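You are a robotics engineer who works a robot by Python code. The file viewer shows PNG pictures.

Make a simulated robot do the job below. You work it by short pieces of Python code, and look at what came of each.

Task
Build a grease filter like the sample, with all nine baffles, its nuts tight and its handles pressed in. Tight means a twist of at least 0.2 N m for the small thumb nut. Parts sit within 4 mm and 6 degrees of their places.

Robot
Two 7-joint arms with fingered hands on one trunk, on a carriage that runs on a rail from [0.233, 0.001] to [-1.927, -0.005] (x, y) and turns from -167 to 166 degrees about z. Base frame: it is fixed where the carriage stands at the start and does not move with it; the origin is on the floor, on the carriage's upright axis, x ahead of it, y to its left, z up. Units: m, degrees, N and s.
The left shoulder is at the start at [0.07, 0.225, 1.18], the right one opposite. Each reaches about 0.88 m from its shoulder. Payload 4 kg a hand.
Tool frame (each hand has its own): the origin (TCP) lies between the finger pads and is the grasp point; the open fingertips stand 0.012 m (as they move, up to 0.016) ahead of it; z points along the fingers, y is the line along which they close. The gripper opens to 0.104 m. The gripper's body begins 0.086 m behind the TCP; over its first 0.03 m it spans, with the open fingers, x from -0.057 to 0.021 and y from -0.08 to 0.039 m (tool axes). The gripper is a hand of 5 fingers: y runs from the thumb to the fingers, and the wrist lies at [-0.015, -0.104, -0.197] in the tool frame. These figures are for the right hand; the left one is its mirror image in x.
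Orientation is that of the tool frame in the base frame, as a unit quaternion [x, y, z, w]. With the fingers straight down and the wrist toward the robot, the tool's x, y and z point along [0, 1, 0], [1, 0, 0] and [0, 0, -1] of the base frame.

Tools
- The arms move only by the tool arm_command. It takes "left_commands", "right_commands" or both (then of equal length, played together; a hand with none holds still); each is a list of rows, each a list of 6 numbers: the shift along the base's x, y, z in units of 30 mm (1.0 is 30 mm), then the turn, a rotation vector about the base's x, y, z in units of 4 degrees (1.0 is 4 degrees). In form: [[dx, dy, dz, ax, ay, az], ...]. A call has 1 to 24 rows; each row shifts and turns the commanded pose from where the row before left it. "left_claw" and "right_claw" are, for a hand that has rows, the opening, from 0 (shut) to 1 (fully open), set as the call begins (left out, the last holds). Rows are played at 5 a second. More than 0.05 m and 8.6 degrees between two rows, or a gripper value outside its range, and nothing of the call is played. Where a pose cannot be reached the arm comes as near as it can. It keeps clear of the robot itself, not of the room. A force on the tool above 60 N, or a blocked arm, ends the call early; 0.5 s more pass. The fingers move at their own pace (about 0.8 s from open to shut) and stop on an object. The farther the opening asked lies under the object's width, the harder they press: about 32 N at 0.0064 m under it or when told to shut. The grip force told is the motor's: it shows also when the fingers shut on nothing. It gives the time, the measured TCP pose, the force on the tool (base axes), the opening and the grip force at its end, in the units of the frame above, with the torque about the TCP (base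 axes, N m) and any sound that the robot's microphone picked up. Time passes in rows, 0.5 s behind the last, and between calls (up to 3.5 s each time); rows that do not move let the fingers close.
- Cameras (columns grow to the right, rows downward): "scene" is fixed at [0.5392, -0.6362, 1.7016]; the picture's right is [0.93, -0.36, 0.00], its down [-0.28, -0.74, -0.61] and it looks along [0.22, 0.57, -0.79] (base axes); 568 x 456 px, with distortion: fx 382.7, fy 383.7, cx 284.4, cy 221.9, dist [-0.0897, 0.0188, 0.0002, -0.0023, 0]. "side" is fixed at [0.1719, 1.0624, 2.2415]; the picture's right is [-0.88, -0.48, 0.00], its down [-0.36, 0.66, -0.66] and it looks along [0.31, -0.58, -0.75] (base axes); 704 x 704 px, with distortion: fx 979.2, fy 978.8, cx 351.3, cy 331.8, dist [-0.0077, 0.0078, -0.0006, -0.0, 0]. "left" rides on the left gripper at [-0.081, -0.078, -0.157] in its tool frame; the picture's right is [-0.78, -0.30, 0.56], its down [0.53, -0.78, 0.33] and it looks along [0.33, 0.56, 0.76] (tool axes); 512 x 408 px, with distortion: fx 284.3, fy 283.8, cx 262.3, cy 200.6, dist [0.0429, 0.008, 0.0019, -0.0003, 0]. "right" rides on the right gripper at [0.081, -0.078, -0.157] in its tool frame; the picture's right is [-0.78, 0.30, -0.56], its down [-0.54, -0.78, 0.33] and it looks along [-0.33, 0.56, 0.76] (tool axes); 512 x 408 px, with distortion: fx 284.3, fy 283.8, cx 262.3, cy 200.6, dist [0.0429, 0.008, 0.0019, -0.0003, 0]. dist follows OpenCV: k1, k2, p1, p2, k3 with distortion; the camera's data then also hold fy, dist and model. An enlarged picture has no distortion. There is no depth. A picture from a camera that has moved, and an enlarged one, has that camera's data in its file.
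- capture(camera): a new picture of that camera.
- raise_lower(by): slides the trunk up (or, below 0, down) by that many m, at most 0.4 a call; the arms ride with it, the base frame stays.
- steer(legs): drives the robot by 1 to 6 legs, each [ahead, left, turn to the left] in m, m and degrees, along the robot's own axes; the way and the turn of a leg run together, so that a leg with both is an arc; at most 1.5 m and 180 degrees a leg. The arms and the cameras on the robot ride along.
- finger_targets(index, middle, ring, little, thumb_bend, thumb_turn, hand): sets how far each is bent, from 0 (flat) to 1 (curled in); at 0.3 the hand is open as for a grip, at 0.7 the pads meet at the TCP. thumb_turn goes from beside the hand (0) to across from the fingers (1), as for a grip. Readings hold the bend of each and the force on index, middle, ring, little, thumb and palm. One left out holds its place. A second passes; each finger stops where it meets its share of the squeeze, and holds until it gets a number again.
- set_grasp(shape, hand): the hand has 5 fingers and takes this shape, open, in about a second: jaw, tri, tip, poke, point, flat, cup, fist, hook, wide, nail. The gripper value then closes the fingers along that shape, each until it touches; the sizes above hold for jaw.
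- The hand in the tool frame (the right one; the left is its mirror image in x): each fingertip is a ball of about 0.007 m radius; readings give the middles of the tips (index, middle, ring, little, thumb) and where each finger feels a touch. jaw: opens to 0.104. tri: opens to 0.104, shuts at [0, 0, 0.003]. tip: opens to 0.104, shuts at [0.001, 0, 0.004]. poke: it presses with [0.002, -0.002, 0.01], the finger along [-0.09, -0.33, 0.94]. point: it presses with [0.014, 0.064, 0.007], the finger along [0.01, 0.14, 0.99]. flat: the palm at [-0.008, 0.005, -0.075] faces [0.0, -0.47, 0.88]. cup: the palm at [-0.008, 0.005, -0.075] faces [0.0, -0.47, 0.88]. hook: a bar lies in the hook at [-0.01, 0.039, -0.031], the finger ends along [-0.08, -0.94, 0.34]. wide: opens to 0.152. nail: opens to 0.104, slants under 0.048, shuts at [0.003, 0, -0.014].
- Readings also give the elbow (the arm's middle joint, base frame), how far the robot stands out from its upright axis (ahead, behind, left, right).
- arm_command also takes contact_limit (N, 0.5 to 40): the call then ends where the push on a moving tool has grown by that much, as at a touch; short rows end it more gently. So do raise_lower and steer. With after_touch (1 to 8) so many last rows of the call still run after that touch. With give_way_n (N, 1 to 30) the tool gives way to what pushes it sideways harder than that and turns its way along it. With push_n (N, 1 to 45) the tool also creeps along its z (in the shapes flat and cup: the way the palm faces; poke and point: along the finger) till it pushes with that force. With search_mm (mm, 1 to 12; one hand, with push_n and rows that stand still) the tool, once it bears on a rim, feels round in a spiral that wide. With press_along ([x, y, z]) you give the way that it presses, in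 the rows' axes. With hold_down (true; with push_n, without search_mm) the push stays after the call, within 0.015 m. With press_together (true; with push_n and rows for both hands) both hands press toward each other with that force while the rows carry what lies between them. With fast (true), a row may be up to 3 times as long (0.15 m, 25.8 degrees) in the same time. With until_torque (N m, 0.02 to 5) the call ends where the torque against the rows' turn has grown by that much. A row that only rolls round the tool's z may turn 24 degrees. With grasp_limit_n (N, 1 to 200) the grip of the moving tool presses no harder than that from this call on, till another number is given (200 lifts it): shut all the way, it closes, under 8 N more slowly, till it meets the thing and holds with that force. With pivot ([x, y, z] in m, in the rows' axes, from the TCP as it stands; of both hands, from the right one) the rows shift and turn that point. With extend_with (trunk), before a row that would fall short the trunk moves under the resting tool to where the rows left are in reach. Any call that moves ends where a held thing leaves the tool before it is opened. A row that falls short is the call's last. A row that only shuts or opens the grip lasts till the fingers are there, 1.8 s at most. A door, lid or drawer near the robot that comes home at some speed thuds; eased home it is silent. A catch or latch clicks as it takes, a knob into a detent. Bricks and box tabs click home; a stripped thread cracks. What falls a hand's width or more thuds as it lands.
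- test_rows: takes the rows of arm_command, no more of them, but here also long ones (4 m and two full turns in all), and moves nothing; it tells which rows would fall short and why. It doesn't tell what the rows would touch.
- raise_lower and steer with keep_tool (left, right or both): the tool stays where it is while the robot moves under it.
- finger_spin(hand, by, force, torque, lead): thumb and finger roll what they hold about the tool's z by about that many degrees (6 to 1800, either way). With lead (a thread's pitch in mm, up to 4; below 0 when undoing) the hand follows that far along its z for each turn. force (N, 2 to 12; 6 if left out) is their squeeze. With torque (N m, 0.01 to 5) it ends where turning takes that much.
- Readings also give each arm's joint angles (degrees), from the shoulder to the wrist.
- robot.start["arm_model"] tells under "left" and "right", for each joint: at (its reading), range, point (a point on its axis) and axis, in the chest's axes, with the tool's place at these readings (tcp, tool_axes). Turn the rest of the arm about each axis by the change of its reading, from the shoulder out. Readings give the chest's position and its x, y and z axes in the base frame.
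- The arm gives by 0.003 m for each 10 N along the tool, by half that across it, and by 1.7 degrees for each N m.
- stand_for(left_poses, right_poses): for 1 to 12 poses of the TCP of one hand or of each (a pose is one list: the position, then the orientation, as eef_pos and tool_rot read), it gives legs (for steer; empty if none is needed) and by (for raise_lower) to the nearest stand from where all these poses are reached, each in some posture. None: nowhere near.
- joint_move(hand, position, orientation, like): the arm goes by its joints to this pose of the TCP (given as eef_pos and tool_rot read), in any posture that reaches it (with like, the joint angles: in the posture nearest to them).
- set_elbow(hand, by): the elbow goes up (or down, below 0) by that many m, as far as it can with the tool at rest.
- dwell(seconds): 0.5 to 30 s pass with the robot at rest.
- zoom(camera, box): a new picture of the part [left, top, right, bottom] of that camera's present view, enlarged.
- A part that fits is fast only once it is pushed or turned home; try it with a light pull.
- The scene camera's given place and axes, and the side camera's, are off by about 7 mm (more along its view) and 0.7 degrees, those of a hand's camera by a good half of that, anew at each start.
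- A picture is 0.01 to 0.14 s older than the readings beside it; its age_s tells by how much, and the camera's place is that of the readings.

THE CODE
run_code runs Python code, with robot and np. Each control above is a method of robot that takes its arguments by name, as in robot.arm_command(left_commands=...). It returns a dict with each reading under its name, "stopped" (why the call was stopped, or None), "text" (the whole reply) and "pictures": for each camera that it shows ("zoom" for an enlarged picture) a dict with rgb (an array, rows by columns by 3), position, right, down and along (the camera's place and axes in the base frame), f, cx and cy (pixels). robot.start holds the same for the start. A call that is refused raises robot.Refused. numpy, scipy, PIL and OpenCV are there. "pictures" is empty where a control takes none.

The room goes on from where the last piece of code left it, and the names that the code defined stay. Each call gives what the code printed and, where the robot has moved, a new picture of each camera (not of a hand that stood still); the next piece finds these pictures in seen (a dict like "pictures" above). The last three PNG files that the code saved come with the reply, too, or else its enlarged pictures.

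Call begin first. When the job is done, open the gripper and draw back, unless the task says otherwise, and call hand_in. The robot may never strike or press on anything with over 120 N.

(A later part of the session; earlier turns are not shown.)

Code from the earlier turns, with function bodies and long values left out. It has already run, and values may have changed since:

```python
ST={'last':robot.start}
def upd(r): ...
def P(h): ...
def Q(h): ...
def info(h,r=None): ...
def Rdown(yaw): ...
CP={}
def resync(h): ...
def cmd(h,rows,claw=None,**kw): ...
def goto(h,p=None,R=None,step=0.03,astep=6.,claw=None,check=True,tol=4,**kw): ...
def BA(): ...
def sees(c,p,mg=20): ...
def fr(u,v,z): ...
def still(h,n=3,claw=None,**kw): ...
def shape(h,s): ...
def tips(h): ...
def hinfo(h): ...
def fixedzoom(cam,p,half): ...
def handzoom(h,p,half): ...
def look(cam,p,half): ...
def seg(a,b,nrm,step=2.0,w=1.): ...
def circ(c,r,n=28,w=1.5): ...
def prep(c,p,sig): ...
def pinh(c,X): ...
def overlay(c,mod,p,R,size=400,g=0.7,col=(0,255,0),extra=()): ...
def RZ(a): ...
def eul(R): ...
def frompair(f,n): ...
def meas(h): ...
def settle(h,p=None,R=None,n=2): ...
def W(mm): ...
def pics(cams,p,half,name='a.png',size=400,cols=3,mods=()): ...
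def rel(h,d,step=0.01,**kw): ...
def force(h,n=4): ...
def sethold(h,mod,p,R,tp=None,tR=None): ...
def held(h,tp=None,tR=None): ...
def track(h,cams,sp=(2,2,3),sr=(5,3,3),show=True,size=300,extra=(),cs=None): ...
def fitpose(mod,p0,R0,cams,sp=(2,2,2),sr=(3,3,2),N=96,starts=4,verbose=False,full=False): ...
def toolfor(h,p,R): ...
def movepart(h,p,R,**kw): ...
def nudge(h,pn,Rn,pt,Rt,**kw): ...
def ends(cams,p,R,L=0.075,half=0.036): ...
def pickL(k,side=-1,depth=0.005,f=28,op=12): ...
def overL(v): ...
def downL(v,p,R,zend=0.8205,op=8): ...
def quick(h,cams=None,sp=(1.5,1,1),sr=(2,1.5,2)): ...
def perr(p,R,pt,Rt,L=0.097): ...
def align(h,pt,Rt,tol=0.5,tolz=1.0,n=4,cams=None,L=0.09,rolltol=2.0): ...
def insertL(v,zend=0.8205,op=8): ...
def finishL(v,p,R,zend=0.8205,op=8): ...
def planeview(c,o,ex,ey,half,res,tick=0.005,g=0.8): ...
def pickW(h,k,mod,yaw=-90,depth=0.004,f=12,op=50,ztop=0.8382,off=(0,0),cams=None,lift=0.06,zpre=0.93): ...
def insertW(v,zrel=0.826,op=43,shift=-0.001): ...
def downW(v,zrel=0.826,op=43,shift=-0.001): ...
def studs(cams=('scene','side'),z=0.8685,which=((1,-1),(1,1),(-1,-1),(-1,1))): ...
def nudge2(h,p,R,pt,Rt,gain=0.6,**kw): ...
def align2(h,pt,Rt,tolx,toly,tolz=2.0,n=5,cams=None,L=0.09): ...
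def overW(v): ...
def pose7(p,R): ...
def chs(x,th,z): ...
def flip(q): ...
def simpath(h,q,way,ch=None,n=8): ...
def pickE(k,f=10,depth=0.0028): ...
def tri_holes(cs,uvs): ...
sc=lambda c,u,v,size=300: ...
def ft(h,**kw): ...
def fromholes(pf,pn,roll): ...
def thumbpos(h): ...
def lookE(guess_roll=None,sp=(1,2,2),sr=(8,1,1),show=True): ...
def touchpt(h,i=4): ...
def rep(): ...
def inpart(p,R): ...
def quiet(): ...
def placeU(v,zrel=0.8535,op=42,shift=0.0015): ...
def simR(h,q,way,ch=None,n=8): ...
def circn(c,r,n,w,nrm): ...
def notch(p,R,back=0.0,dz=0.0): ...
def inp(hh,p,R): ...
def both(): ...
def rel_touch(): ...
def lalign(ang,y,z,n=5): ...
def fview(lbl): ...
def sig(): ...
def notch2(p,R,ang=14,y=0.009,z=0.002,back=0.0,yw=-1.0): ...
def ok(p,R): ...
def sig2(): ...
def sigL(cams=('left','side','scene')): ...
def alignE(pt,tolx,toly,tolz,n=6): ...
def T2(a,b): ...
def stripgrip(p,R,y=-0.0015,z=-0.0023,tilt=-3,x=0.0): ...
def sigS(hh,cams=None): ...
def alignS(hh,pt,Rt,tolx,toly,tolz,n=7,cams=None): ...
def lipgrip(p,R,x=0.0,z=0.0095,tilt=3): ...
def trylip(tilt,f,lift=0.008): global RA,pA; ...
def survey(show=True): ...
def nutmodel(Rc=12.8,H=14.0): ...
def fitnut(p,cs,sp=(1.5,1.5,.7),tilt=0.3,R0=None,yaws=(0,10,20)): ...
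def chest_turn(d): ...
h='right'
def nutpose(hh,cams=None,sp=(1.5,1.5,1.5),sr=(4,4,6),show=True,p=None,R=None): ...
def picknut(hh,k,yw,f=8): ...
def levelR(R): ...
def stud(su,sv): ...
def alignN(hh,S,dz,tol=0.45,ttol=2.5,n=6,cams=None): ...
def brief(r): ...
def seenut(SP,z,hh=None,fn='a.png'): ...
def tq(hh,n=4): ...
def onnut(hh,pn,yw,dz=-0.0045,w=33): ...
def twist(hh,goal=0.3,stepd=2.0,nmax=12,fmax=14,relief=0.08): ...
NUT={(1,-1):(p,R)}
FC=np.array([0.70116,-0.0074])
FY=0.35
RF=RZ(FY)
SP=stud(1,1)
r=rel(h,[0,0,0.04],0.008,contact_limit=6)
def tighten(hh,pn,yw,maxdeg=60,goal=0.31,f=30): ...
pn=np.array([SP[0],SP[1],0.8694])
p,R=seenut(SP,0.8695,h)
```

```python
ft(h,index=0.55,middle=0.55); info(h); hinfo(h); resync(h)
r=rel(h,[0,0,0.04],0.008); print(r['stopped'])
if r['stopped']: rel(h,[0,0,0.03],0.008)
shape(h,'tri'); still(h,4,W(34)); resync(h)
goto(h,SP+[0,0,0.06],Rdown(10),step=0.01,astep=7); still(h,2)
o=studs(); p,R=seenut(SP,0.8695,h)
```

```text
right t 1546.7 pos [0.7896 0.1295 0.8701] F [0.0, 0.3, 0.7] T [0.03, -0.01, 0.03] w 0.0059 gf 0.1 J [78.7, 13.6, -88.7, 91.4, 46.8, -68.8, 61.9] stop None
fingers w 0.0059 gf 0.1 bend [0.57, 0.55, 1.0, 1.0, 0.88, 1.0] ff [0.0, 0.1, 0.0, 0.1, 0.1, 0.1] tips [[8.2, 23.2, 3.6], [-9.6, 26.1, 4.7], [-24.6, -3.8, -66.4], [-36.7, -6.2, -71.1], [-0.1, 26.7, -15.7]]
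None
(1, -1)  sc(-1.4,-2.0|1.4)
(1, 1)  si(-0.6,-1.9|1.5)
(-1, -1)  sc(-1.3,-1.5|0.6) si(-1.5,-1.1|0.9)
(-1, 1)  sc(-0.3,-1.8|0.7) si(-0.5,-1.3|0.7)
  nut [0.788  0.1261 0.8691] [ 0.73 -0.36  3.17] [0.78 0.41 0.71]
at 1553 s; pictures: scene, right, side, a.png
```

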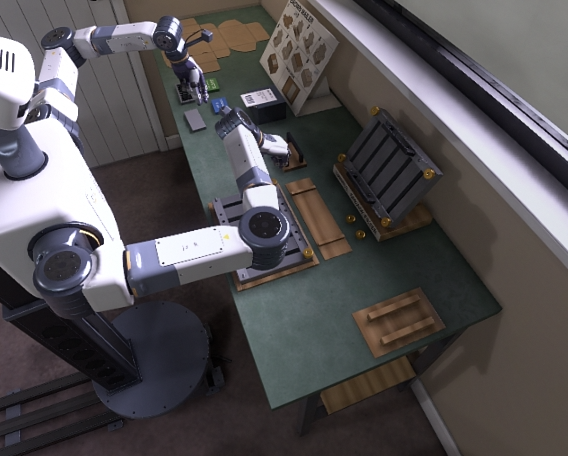

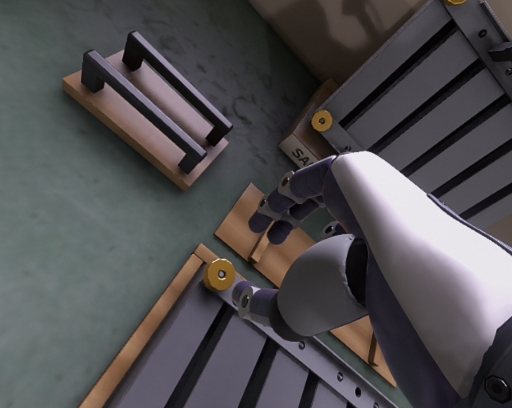

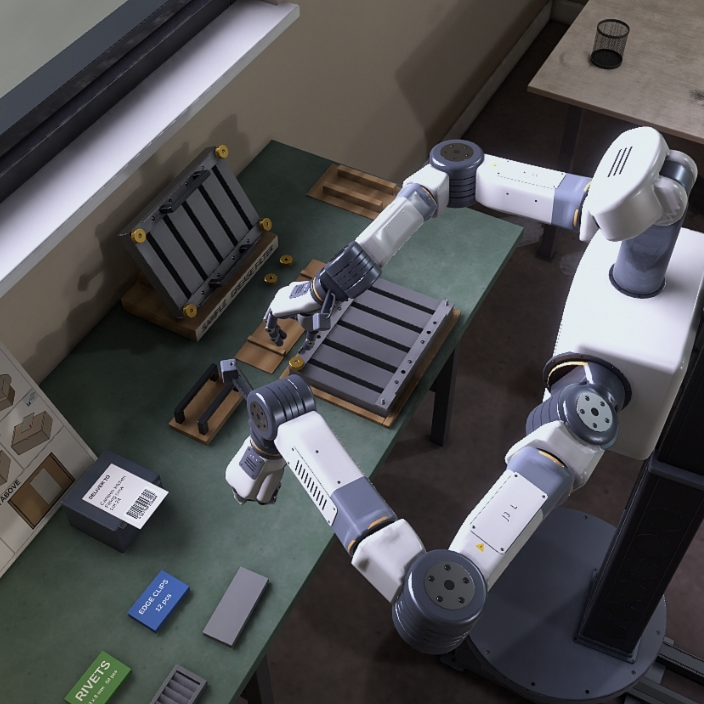

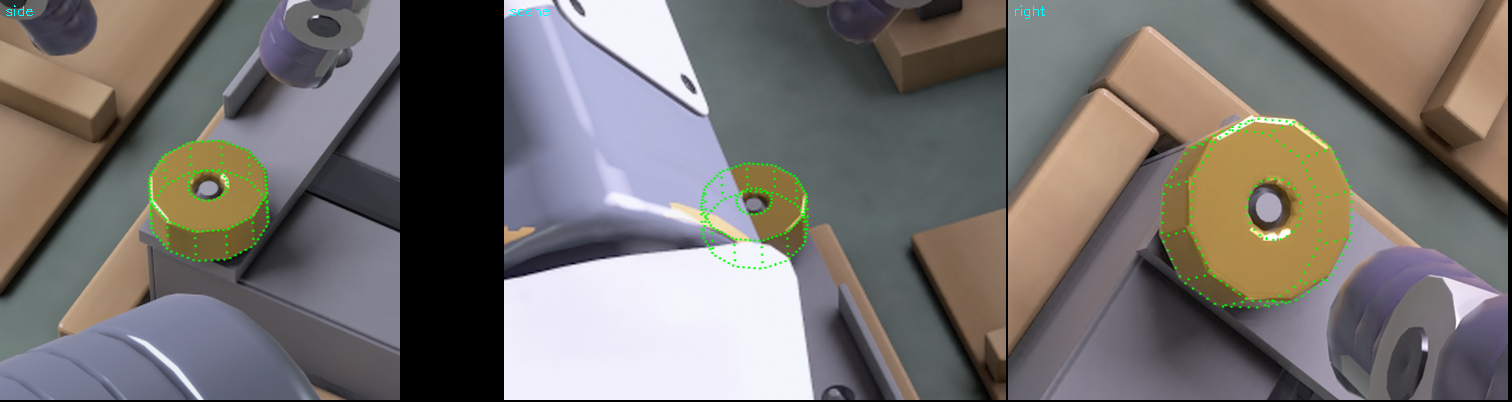

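```python
def updframe(o):
    global FC,FY,RF
    A=[];b=[]
    for (su,sv),e in o.items():
        A+=[[1,0,-sv*0.135],[0,1,su*0.088]]; b+=[e[0],e[1]]
    x=np.linalg.lstsq(np.array(A),np.array(b),rcond=None)[0]; FC=FC+x[:2]; FY+=np.degrees(x[2]); RF=RZ(FY); print('frame',FC,FY)
updframe(o); SP=stud(1,1)
def twist2(hh,pn,goal=0.31,stepd=3.0,nmax=20,fmax=12,relief=0.06):
    out=[]; F=np.array(ST['last'][hh+'_wrist_force']); sg=1 if hh=='right' else -1
    for i in range(nmax):
        rr=CP[hh][0]-pn; rr[2]=0; d=(RZ(-stepd).apply(rr)-rr)/0.03+np.clip(F*relief,-0.8,0.8)*[1,1,0.3]/30
        r=cmd(hh,[[d[0],d[1],d[2],0,0,-stepd/4]])
        T,F=tq(hh,2); tp_=tips(hh)*1000; ff=ST['last'][hh+'_finger forces']
        Tn=T[2]+np.cross(P(hh)-pn,F)[2]
        print(i,'Tz %.3f Tn %.3f'%(T[2],Tn),'F',F,'x',tp_[[0,1,4],0].round(1),'y',tp_[[0,1,4],1].round(1),'z',tp_[[0,1,4],2].round(1),'ff',ff[0],ff[1],ff[4], [l for l in r['text'].split('\n') if 'sound' in l or 'hear' in l])
        out.append(Tn)
        if np.linalg.norm(F)>fmax or tp_[0,1]-tp_[4,1]<24 or sg*tp_[4,0]>5.5: still(hh,4,W(36)); resync(hh); print('ABORT, opened'); return None
        if Tn>=goal: break
    return out
def tighten(hh,pn,yw,maxdeg=60,goal=0.31,f=28,off=0.0032,dz=-0.0052):
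    onnut(hh,pn-Rdown(yw).apply([off,0,0]),yw,w=36,dz=dz)
    still(hh,7,0.0,grasp_limit_n=10); inp(hh,pn,RZ(yw)); still(hh,3,0.0,grasp_limit_n=f); print(tq(hh,2)); inp(hh,pn,RZ(yw))
    o=twist2(hh,pn,goal,3.0,int(maxdeg/3))
    if o is None: return None
    T,F=tq(hh,5); Tn=T[2]+np.cross(P(hh)-pn,F)[2]; print('hold',T,F,'about nut %.3f'%Tn); inp(hh,pn,RZ(yw)); print('yaw',eul(Q(hh)*Rdown(0).inv())); return Tn
pn=np.array([0.7880,0.1261,0.8692]); T=tighten(h,pn,3.2+45-15-15,maxdeg=45)
p,R=seenut(SP,0.8695,h)
```

```text
frame [ 0.7002 -0.0091] 0.17123495296944555
right tips in part [[23.5, 8.9, -5.6], [23.3, -8.1, -6.2], [-26.8, 1.0, -5.9]] touch [None, None, None] ff [0.0, 0.1, 0.0, 0.0, 0.0, 0.1]
right tips in part [[15.8, 6.3, -6.9], [12.8, -11.5, -5.4], [-15.5, -2.4, -5.2]] touch [[12.7, 6.2, -7.3], [9.7, -9.4, -4.9], [-12.5, -1.7, -5.0]] ff [6.4, 3.5, 0.1, 0.0, 8.8, 0.1]
(array([-0.19 , -0.165, -0.065]), array([12. , -9.6,  1.8]))
right tips in part [[10.0, -7.2, -5.0], [-0.3, -26.1, 1.6], [27.0, -13.8, 6.4]] touch [[9.8, -6.4, -4.9], None, None] ff [11.9, 0.0, 0.0, 0.0, 0.0, 0.0]
0 Tz -0.110 Tn -0.005 F [ 9.  -1.3 -2.3] x [  8.8 -10.2   0.3] y [ -0.3 -12.3  20.2] z [ 3.4 -5.6 -8.6] ff 9.9 0.0 0.0 []
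ABORT, opened
  nut [0.7869 0.1283 0.8692] [ 0.37  0.13 21.76] [0.35 0.27 0.77]
at 1570 s; pictures: scene, right, side, a.png
```

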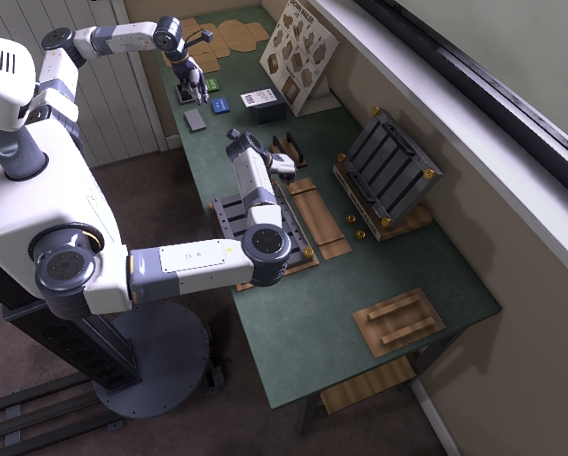

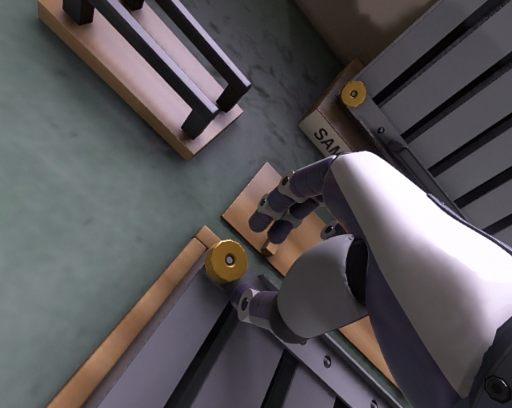

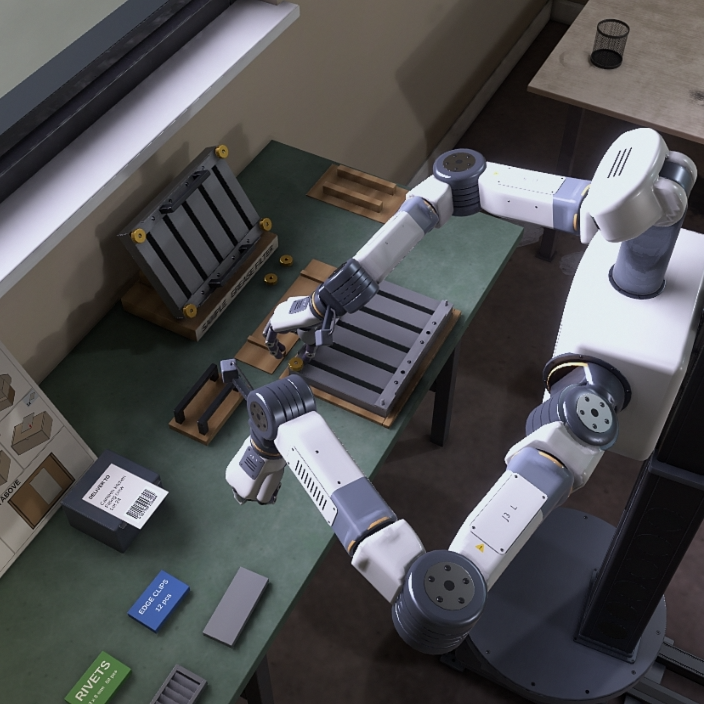

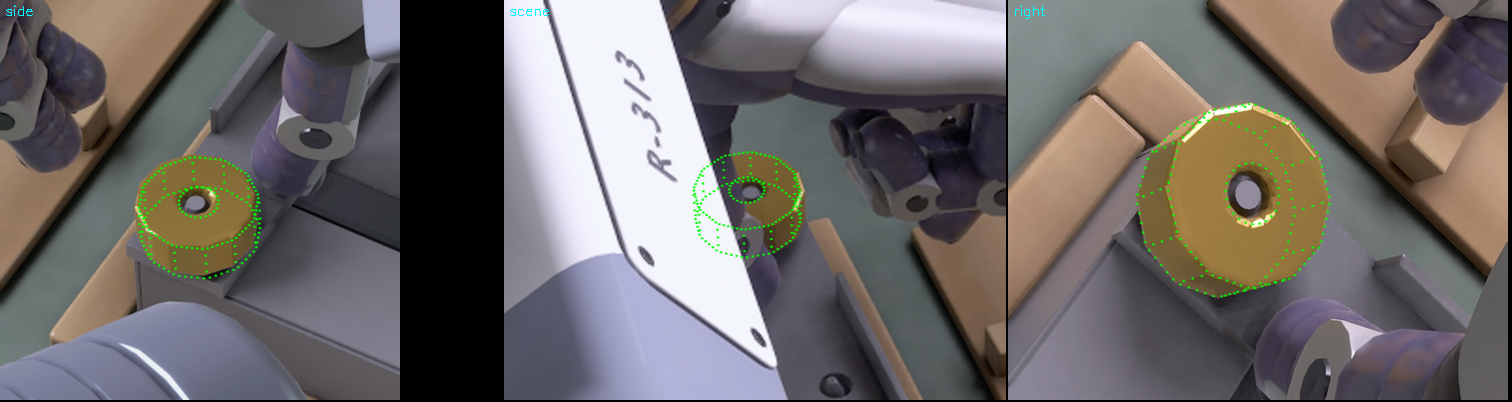

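```python
resync(h); r=rel(h,[0,0,0.045],0.008,contact_limit=8); print(r['stopped'])
goto(h,SP+[0.0,-0.03,0.09],Rdown(-10),step=0.01,astep=7); still(h,2)
o=studs(); 
p,R=seenut(stud(1,1),0.8692,h); p2,R2=seenut(stud(1,-1),0.8692,None,'b.png')
```

```text
goto off by [-7.1  3.2  0.9] [0.28 0.36 0.8 ]
None
  goto off by [-5.9  3.5  2.1] [ 0.48 -0.04  0.76]
(1, -1)  sc(0.9,1.9|1.3)
(1, 1)  si(-0.1,2.0|1.5)
(-1, -1)  sc(1.1,1.2|0.6) si(0.9,1.6|0.8)
(-1, 1)  sc(0.2,0.9|0.7) si(0.0,1.4|0.7)
  nut [0.7879 0.1281 0.8693] [ 0.39  0.84 21.76] [0.81 0.26 0.49]
  nut [ 0.7892 -0.1424  0.8703] [-0.07  0.12 11.01] [0.14 0.69]
at 1574 s; pictures: scene, right, side, a.png, b.png
```

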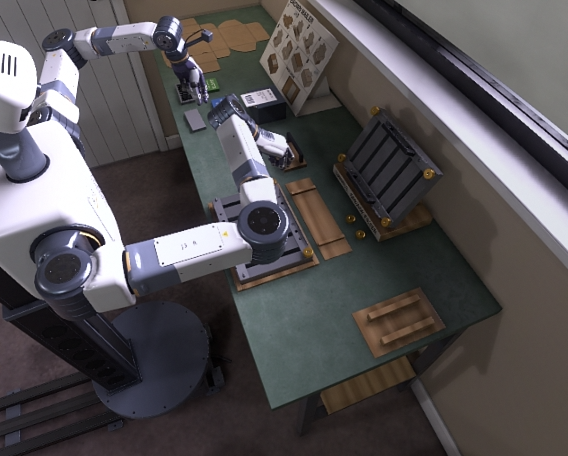

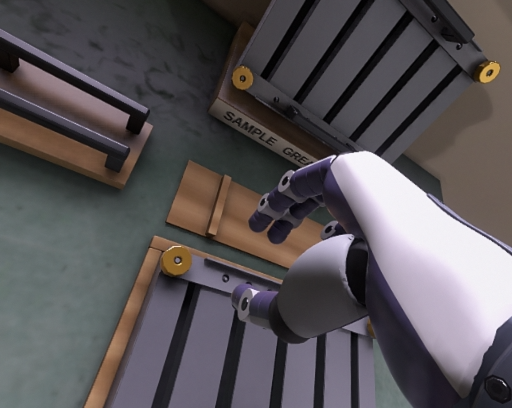

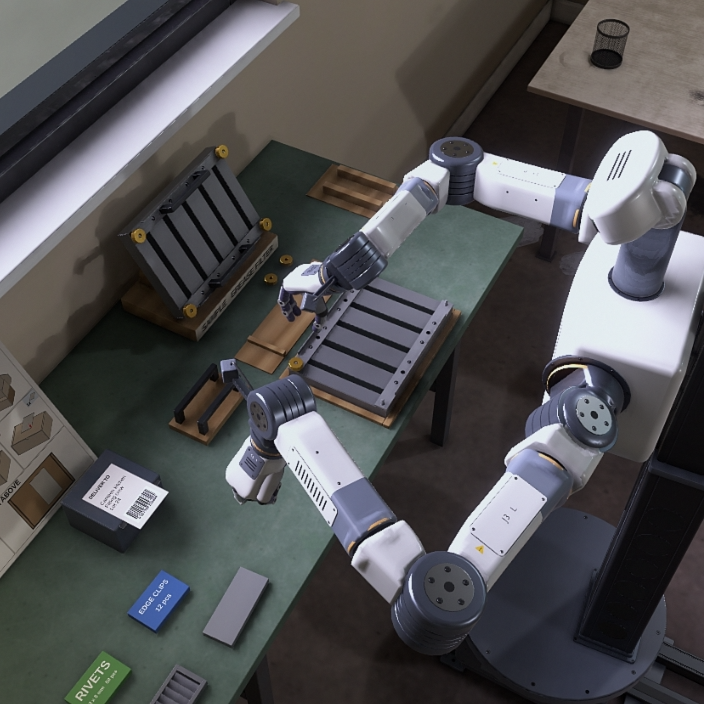

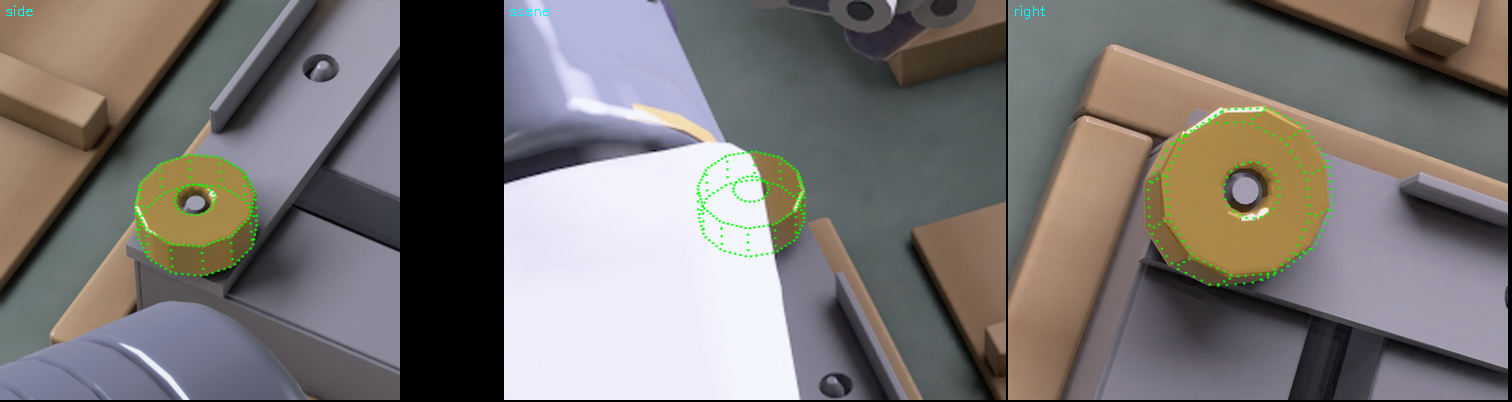

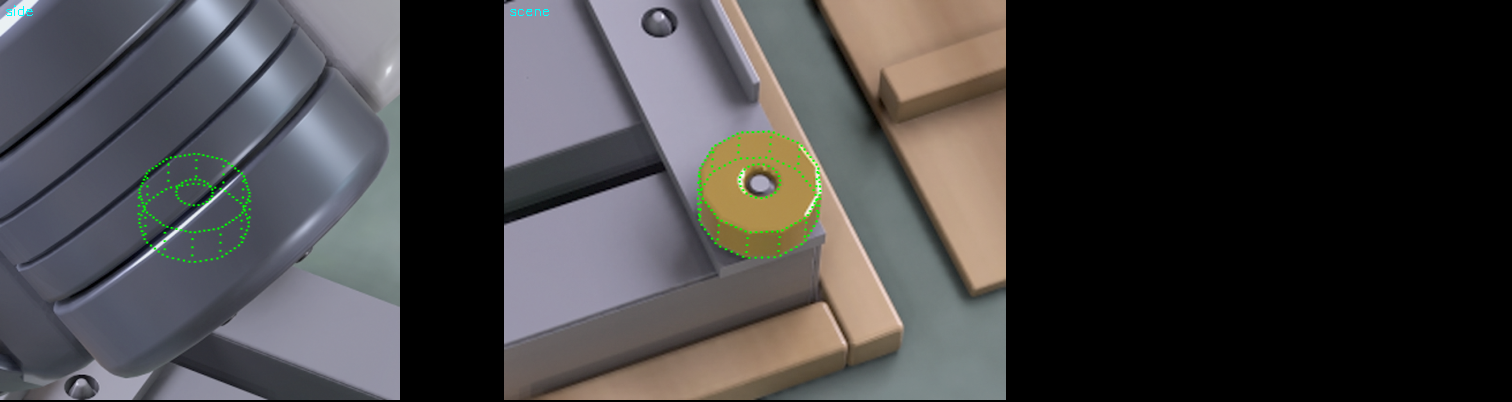

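```python
updframe(o); SP=stud(1,1); resync(h)
pn=np.array([0.7880,0.1281,0.8692]); yw=21.8
goto(h,pn+[0,0,0.04],Rdown(yw),step=0.01,tol=8); print(settle(h))
onnut(h,pn-Rdown(yw).apply([0.0005,0,0]),yw,w=34,dz=-0.0052)
still(h,5,W(19),grasp_limit_n=200); inp(h,pn,RZ(yw)); print(tq(h,2)); hinfo(h)
still(h,3,W(15.8)); inp(h,pn,RZ(yw)); print(tq(h,2)); hinfo(h)
```

```text
frame [ 0.7007 -0.0075] 0.3849978785200472
(array([0.1094, 0.9505, 1.0104]), array([-0.1052,  0.092 , -0.0392]))
right tips in part [[23.7, 8.1, -6.0], [24.0, -9.2, -5.9], [-25.3, 0.1, -4.8]] touch [None, None, None] ff [0.0, 0.1, 0.0, 0.1, 0.0, 0.1]
right tips in part [[14.3, 6.9, -5.5], [15.1, -9.4, -5.9], [-19.2, -0.5, -4.2]] touch [[11.3, 5.8, -6.2], [10.6, -7.7, -4.9], [-14.1, -0.2, -4.0]] ff [3.6, 2.4, 0.0, 0.1, 7.9, 0.1]
(array([-0.03,  0.  , -0.01]), array([-1.6, -1.5,  0.8]))
tri w 0.0199 gf 6.8 bend [0.63, 0.64, 1.0, 1.0, 0.62, 1.0] ff [2.5, 1.5, 0.0, 0.0, 6.5, 0.1] tips [[8.5, 15.6, 4.7], [-9.1, 14.5, 3.4], [-25.2, -5.5, -65.8], [-36.3, -5.0, -71.3], [0.4, -18.2, 2.3]]
right tips in part [[15.4, 6.8, -6.4], [14.7, -10.4, -4.6], [-18.4, -1.5, -3.9]] touch [[11.7, 5.7, -5.6], [10.9, -5.9, -4.7], [-13.2, 0.3, -4.7]] ff [7.0, 5.3, 0.1, 0.0, 12.9, 0.0]
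(array([-0.02 ,  0.025,  0.025]), array([-1.6, -3.2,  0.5]))
tri w 0.0181 gf 12.0 bend [0.63, 0.65, 1.0, 1.0, 0.62, 1.0] ff [6.6, 4.0, 0.0, 0.0, 12.3, 0.0] tips [[8.5, 15.6, 4.7], [-8.7, 14.8, 2.9], [-24.5, -4.3, -65.7], [-37.0, -5.6, -71.3], [0.4, -18.2, 2.3]]
at 1589 s; pictures: scene, right, side
```

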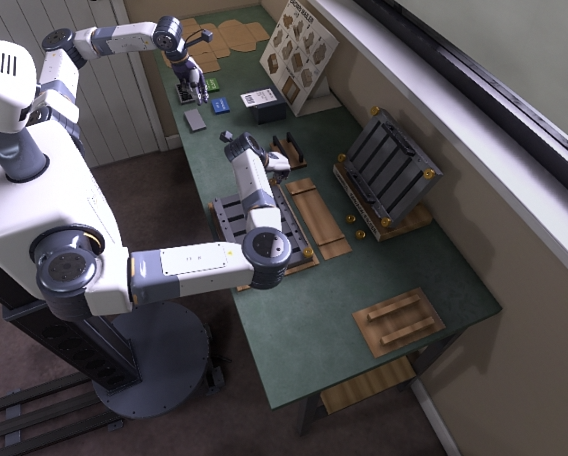

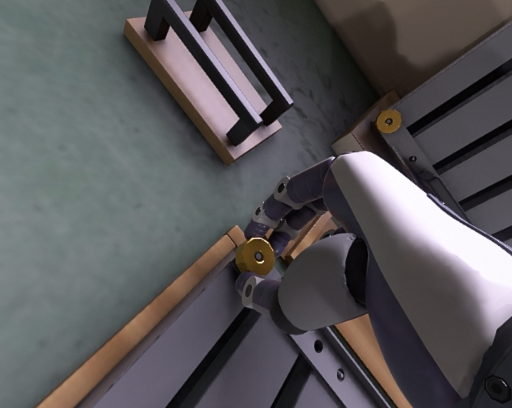

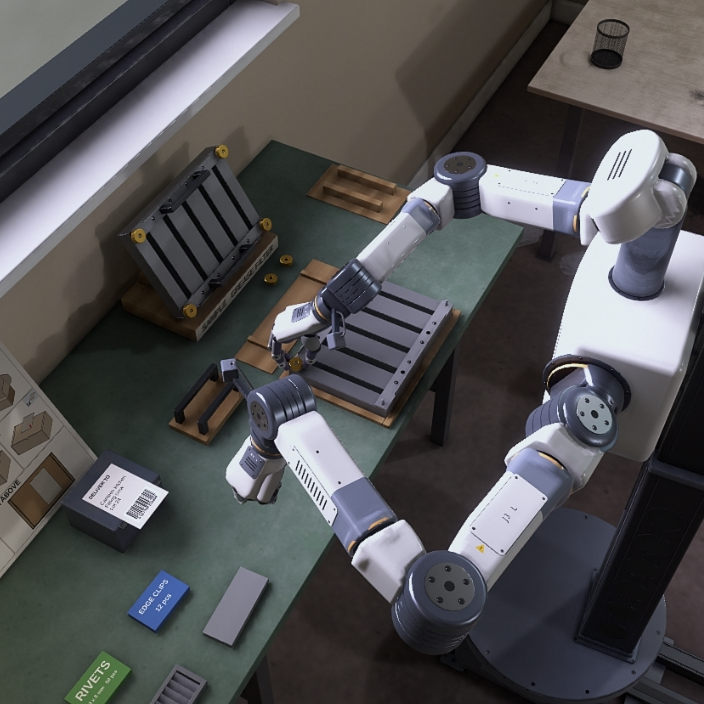

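```python
cmd(h,[[-0.2/30,-0.5/30,0,0,0,0],[0]*6,[0]*6],W(12.5)); inp(h,pn,RZ(yw)); print(tq(h,2)); hinfo(h)
o=twist2(h,pn,0.3,3.0,8)
print(eul(Q(h)*Rdown(0).inv()))
```

```text
right tips in part [[14.9, 6.4, -6.3], [12.6, -11.3, -3.7], [-17.8, -2.7, -4.7]] touch [[11.5, 5.3, -5.9], [9.8, -8.8, -3.4], [-12.7, -0.1, -5.0]] ff [10.2, 6.4, 0.0, 0.0, 17.2, 0.1]
(array([ 0.015, -0.015,  0.03 ]), array([-1.2, -3.3, -0.6]))
tri w 0.0167 gf 19.9 bend [0.63, 0.67, 1.0, 1.0, 0.63, 1.0] ff [12.7, 8.6, 0.1, 0.0, 19.1, 0.0] tips [[8.6, 15.5, 3.0], [-9.2, 13.2, 2.2], [-24.5, -4.3, -65.7], [-37.0, -5.6, -71.3], [-0.4, -17.1, 3.1]]
0 Tz 0.090 Tn 0.090 F [-0.8 -3.2 -0.2] x [ 8.6 -9.2 -0.7] y [ 15.5  13.2 -17.3] z [3.  2.2 3. ] ff 12.6 9.1 19.5 []
1 Tz 0.155 Tn 0.156 F [ 0.2 -1.4  0.6] x [ 8.6 -9.2 -0.7] y [ 15.5  13.2 -17.3] z [3.  2.2 3. ] ff 13.8 8.1 20.1 []
2 Tz 0.060 Tn 0.056 F [-1.7  0.2  0. ] x [ 10.5 -10.    1.1] y [ 14.9  13.6 -17.3] z [4.5 2.8 2.5] ff 10.3 7.4 17.1 []
3 Tz 0.065 Tn 0.063 F [-1.   2.   0.6] x [ 9.6 -9.3  0.4] y [ 14.6  14.1 -17.2] z [4.5 3.4 2.7] ff 12.1 8.9 18.5 []
4 Tz 0.020 Tn 0.016 F [-2.6  1.3  0.1] x [ 9.7 -8.1  0.7] y [ 13.6  13.9 -17.4] z [4.  2.2 2.8] ff 11.5 8.7 17.8 []
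5 Tz 0.135 Tn 0.134 F [-1.8  2.4  0.2] x [ 8.  -9.2  0.7] y [ 13.8  13.6 -17.4] z [3.8 2.7 2.8] ff 12.4 8.0 17.2 []
6 Tz 0.180 Tn 0.177 F [ 0.   3.1 -0.2] x [ 8.5 -9.4 -0.9] y [ 15.6  14.7 -17.4] z [3.5 3.2 3.8] ff 13.4 8.2 16.7 []
7 Tz 0.215 Tn 0.212 F [ 0.5  2.5 -0.1] x [ 8.5 -9.5 -0.4] y [ 14.7  15.  -17.4] z [4.3 2.8 2.9] ff 13.3 7.2 16.2 []
[ 0.08 -0.24 -1.62]
at 1604 s; pictures: scene, right, side
```

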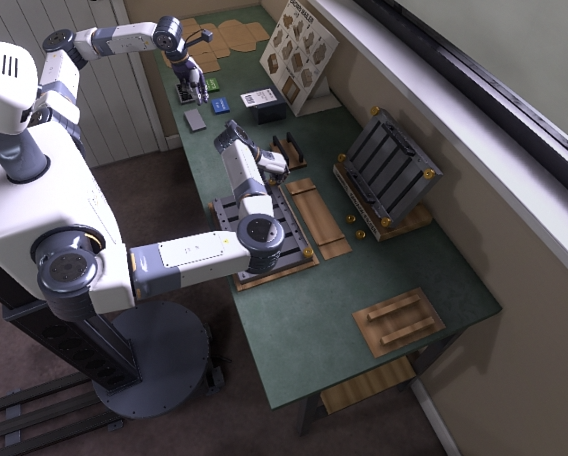

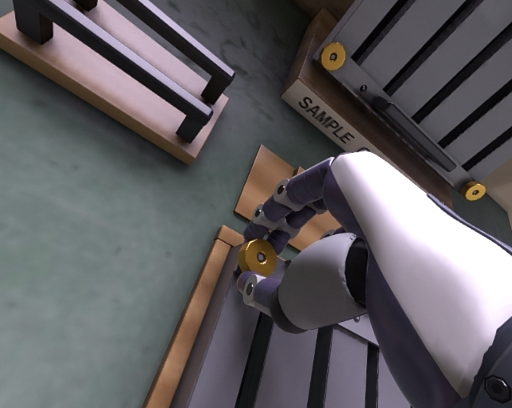

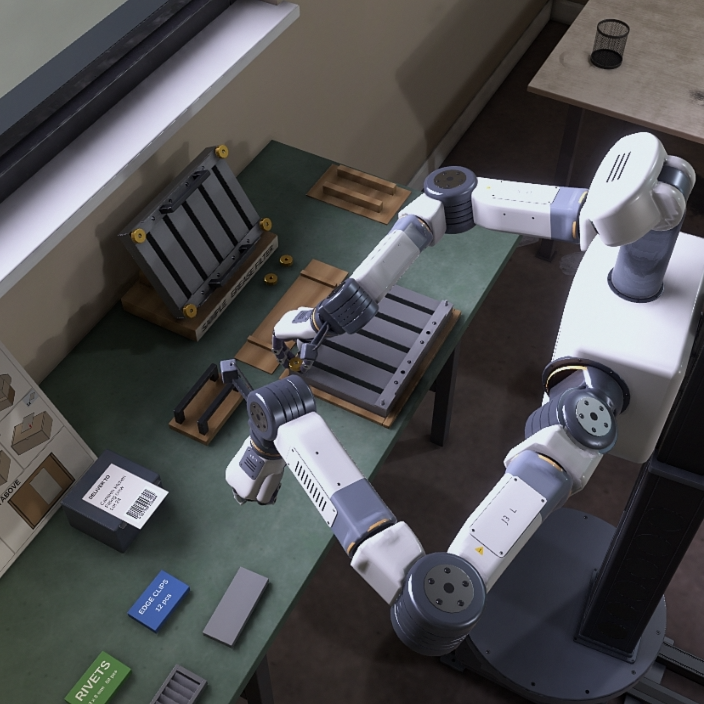

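```python
print(tq(h,2)); o=twist2(h,pn,0.3,3.0,7)
print(eul(Q(h)*Rdown(0).inv())); p,R=seenut(SP,0.8692,h)
```

```text
(array([-0.02, -0.01,  0.22]), array([ 0.1,  2.6, -0.1]))
0 Tz 0.200 Tn 0.197 F [ 0.4  3.3 -0.2] x [ 8.5 -9.5  0.9] y [ 14.7  15.  -17.6] z [4.3 2.8 2.5] ff 14.6 7.9 17.9 []
1 Tz 0.235 Tn 0.232 F [0.9 3.4 0.1] x [ 8.5 -9.5  0.9] y [ 14.7  15.  -17.6] z [4.3 2.8 2.5] ff 14.1 8.1 18.0 []
2 Tz 0.205 Tn 0.203 F [-0.7  4.3  0.1] x [ 9.5 -9.5 -0.1] y [ 14.3  15.  -17.1] z [3.5 2.8 2.9] ff 14.5 8.5 19.5 []
3 Tz 0.215 Tn 0.214 F [-0.3  1.6  0.3] x [ 9.5 -9.5 -1.1] y [ 14.3  15.  -17.1] z [3.5 2.8 2.7] ff 14.2 9.4 19.2 []
4 Tz 0.240 Tn 0.239 F [1.6 1.8 0.4] x [ 9.5 -9.5  0.2] y [ 14.3  15.  -17. ] z [3.5 2.8 3.1] ff 14.3 9.4 16.9 []
5 Tz 0.210 Tn 0.209 F [0.4 1.3 0.2] x [ 9.5 -9.5  1.3] y [ 14.3  15.  -16.2] z [3.5 2.8 3. ] ff 13.4 8.9 17.0 []
6 Tz 0.250 Tn 0.249 F [ 1.2  1.6 -0.3] x [ 9.5 -9.5  1.3] y [ 14.3  15.  -16.2] z [3.5 2.8 3. ] ff 14.6 8.9 17.0 []
[ -0.25   0.03 -22.43]
  nut [0.7888 0.1282 0.8684] [ 1.15  0.72 -1.98] [0.32 0.25 0.59]
at 1613 s; pictures: scene, right, side, a.png
```

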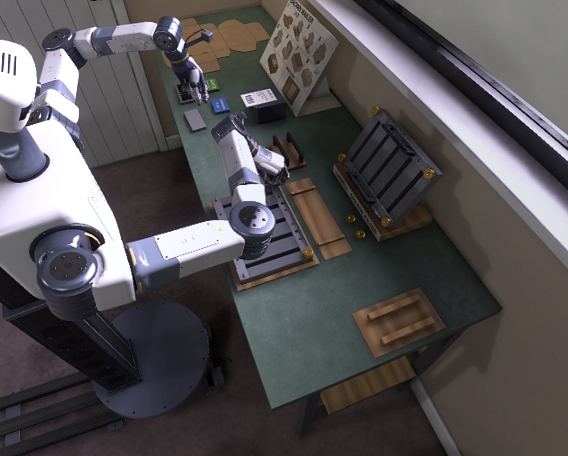

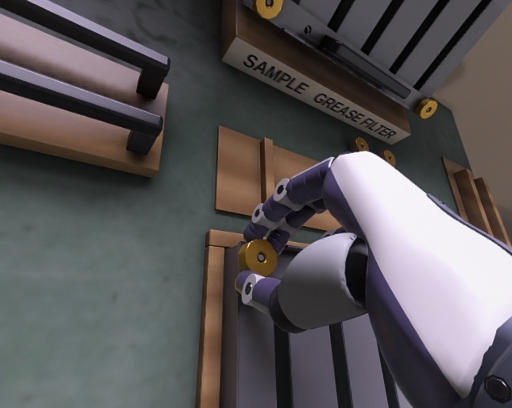

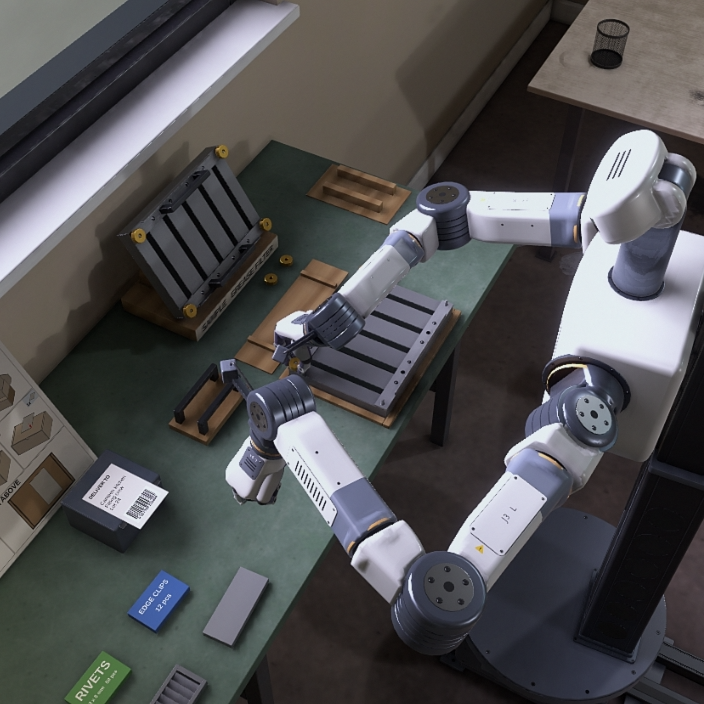

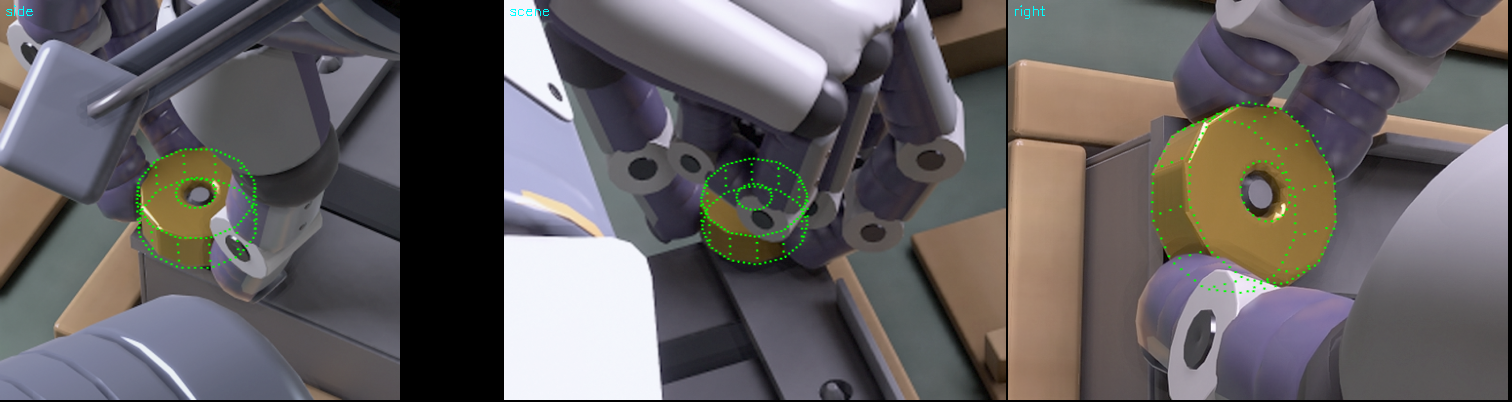

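```python
def nutyaw(hh,pn,y0):
    c=look(hh,pn+[0,0,-0.003],0.028)
    res=[fitpose('N',pn,RZ(y0+a),[c],(1.2,1.2,0.5),(0.4,0.4,4),starts=1,full=True) for a in (0,-6)]
    p,R,q=max(res,key=lambda a:a[2].sum()); return eul(R)[2],q[0]
def twist3(hh,pn,y0,goal=0.3,stepd=4.0,nmax=12,fmax=12,relief=0.06):
    out=[]; F=np.array(ST['last'][hh+'_wrist_force']); sg=1 if hh=='right' else -1
    for i in range(nmax):
        rr=CP[hh][0]-pn; rr[2]=0; d=(RZ(-stepd).apply(rr)-rr)/0.03+np.clip(F*relief,-0.8,0.8)*[1,1,0.3]/30
        r=cmd(hh,[[d[0],d[1],d[2],0,0,-stepd/4]])
        T,F=tq(hh,2); tp_=tips(hh)*1000; ff=ST['last'][hh+'_finger forces']
        Tn=T[2]+np.cross(P(hh)-pn,F)[2]; out.append(Tn)
        if np.linalg.norm(F)>fmax or tp_[0,1]-tp_[4,1]<24 or sg*tp_[4,0]>5.5: still(hh,4,W(36)); resync(hh); print('ABORT, opened',F,tp_[[0,1,4]]); return None
        y0,q=nutyaw(hh,pn,y0)
        print(i,'hand %.0f nut %.1f (%.1f) Tn %.3f'%(eul(Q(hh)*Rdown(0).inv())[2],y0,q,Tn),'F',F,'x',tp_[[0,1,4],0].round(1),'y',tp_[[0,1,4],1].round(1),'ff',ff[0],ff[1],ff[4], [l for l in r['text'].split('\n') if 'sound' in l or 'hear' in l])
        if len(out)>1 and min(out[-2:])>=goal-0.015: break
    return out
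def letgo(hh,pn,yw,dz=0.035):
    still(hh,4,W(34)); resync(hh); r=rel(hh,[0,0,dz],0.008,contact_limit=6,tol=8); assert not r['stopped']
    goto(hh,pn+[0,0,dz+0.005],Rdown(yw),step=0.01,astep=7,tol=8); settle(hh,n=1)
def grip3(hh,pn,yw,w=10.5):
    onnut(hh,pn-Rdown(yw).apply([0.0002,0,0]),yw,w=34,dz=-0.0052)
    still(hh,4,W(19),grasp_limit_n=200); still(hh,2,W(15)); T,F=tq(hh,2); d=np.clip(F*0.15,-0.8,0.8)/30
    cmd(hh,[[d[0],d[1],0,0,0,0],[0]*6],W(w)); print('grip',tq(hh,2),ST['last'][hh+'_finger_force']); inp(hh,pn,RZ(yw))
letgo(h,pn,10); p,R=seenut(SP,0.8692,h)
y=eul(R)[2]%30; y=y if y>12 else y+30; pn[:2]=p[:2]
grip3(h,pn,y); o=twist3(h,pn,y,0.3,4.0,int((y+22)/4))
```

```text
nut [0.7879 0.128  0.8692] [0.38 0.05 3.59] [0.73 0.5  0.38]
right tips in part [[23.9, 10.4, -5.0], [23.8, -7.5, -5.1], [-26.3, 1.3, -4.4]] touch [None, None, None] ff [0.0, 0.1, 0.0, 0.0, 0.0, 0.0]
grip (array([ 0.005, -0.005, -0.145]), array([ 0. , -1.8, -0.6])) 24.3
right tips in part [[14.0, 8.5, -5.3], [14.0, -9.6, -4.2], [-16.4, -1.0, -4.1]] touch [[10.7, 6.1, -5.2], [10.5, -7.6, -4.3], [-12.2, -0.5, -3.3]] ff [12.3, 16.5, 0.0, 0.0, 23.4, 0.0]
0 hand 29 nut 32.9 (0.7) Tn -0.094 F [-1.6 -1.6 -0.3] x [ 9.2 -9.2 -1.3] y [ 13.8  14.3 -16.2] ff 12.2 16.8 24.6 []
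1 hand 26 nut 33.6 (0.7) Tn -0.076 F [-0.6  0.6  0.2] x [ 9.2 -8.5 -2.2] y [ 13.8  15.  -16.6] ff 13.8 14.6 22.3 []
2 hand 22 nut 33.8 (0.6) Tn 0.130 F [-1.   2.2  0.2] x [ 7.2 -8.9 -1.4] y [ 13.7  14.1 -17.5] ff 18.6 14.1 24.1 []
3 hand 18 nut 32.4 (0.6) Tn 0.153 F [ 1.3  2.6 -0.4] x [ 7.2 -7.9 -2.3] y [ 13.7  15.2 -17.1] ff 20.6 16.3 24.2 []
4 hand 14 nut 30.2 (0.6) Tn 0.248 F [1.5 3.  0.6] x [ 7.2 -7.9 -0.8] y [ 13.7  15.2 -17.6] ff 21.3 14.8 24.5 []
5 hand 10 nut 27.7 (0.6) Tn 0.277 F [ 0.9  1.2 -0.2] x [ 7.2 -7.9 -0.8] y [ 13.7  15.2 -17.6] ff 20.6 14.6 25.9 []
6 hand 6 nut 25.7 (0.6) Tn 0.258 F [0.  0.7 0.2] x [ 7.2 -8.8 -0.6] y [ 13.7  14.8 -16.5] ff 18.5 12.2 24.7 []
7 hand 2 nut 19.2 (0.6) Tn 0.273 F [ 0.7  0.7 -0.5] x [ 7.2 -8.8  0. ] y [ 13.7  14.8 -17.2] ff 18.4 13.0 24.8 []
8 hand -2 nut 15.9 (0.5) Tn 0.200 F [-1.1  1.4  0.4] x [  7.5 -10.1  -0.2] y [ 13.5  14.1 -17.4] ff 16.0 11.1 21.5 []
9 hand -6 nut 16.1 (0.5) Tn 0.238 F [0.3 1.6 0.2] x [ 9.2 -9.4 -0.9] y [ 14.2  14.9 -17.3] ff 16.8 13.1 23.0 []
10 hand -10 nut 18.0 (0.5) Tn 0.269 F [0.6 1.  0.2] x [ 9.2 -8.1 -1.5] y [ 12.5  15.5 -17.6] ff 18.5 14.0 22.9 []
ABORT, opened [12.1  7.5  0.8] [[ 7.4 12.1  4.2]
 [-8.4 11.6  3.9]
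 [13.   2.2 -1.9]]
at 1650 s; pictures: scene, right, side, a.png
```

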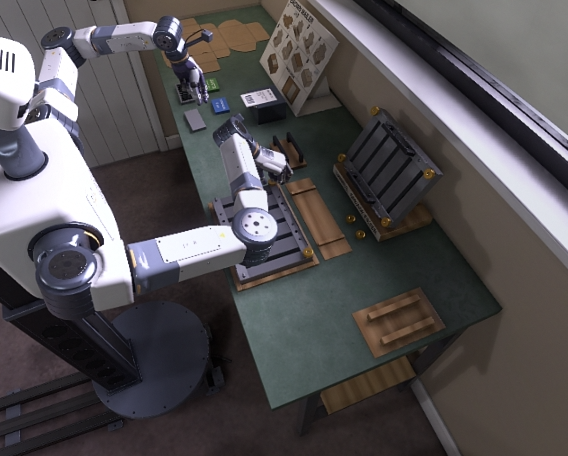

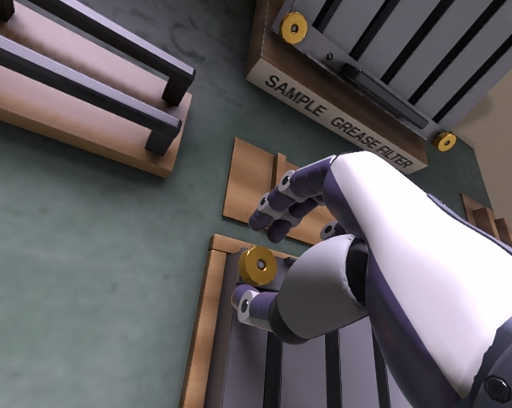

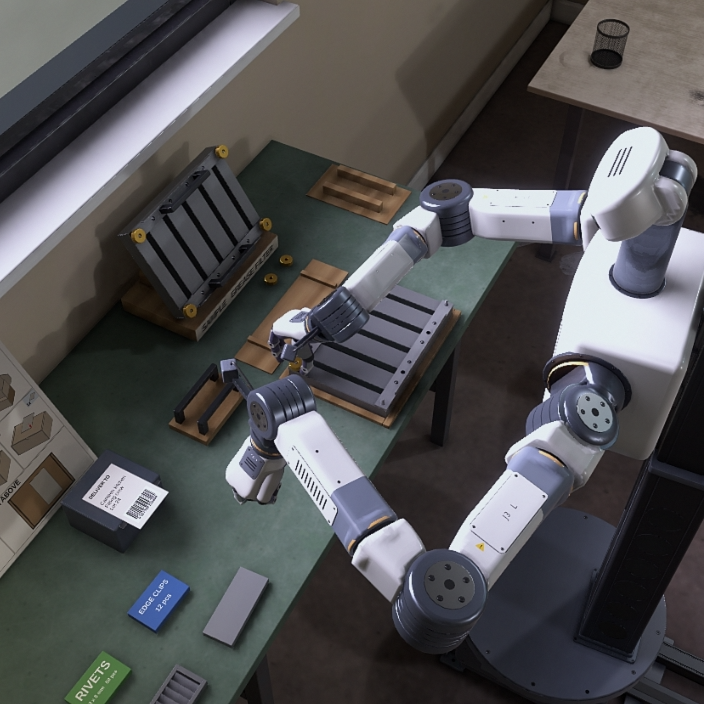

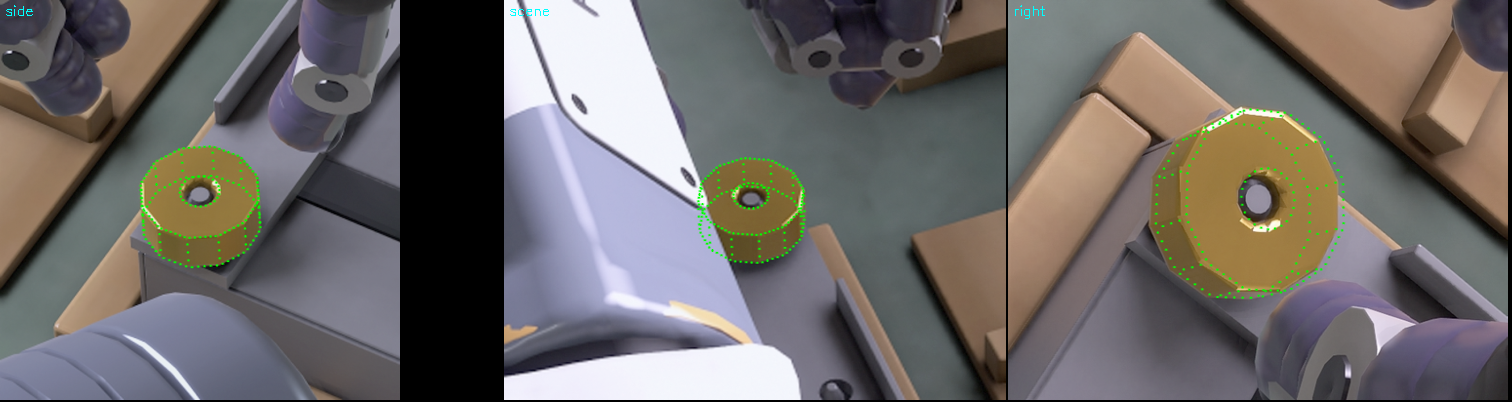

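```python
letgo(h,pn,5,0.045); o=studs(); p,R=seenut(SP,0.8692,h); NUT[1,1]=(p,R)
```

```text
(1, -1)  sc(-0.3,-0.4|1.3)
(1, 1)  sc(-0.1,-0.7|1.1) si(-0.1,-0.3|1.5)
(-1, -1)  sc(-0.1,-0.3|0.6) si(-0.3,0.1|0.8)
(-1, 1)  sc(0.1,-0.6|0.7) si(0.0,-0.1|0.7)
  nut [0.7878 0.1278 0.8692] [ 0.46  0.34 12.66] [0.73 0.65 0.54]
at 1656 s; pictures: scene, right, side, a.png
```

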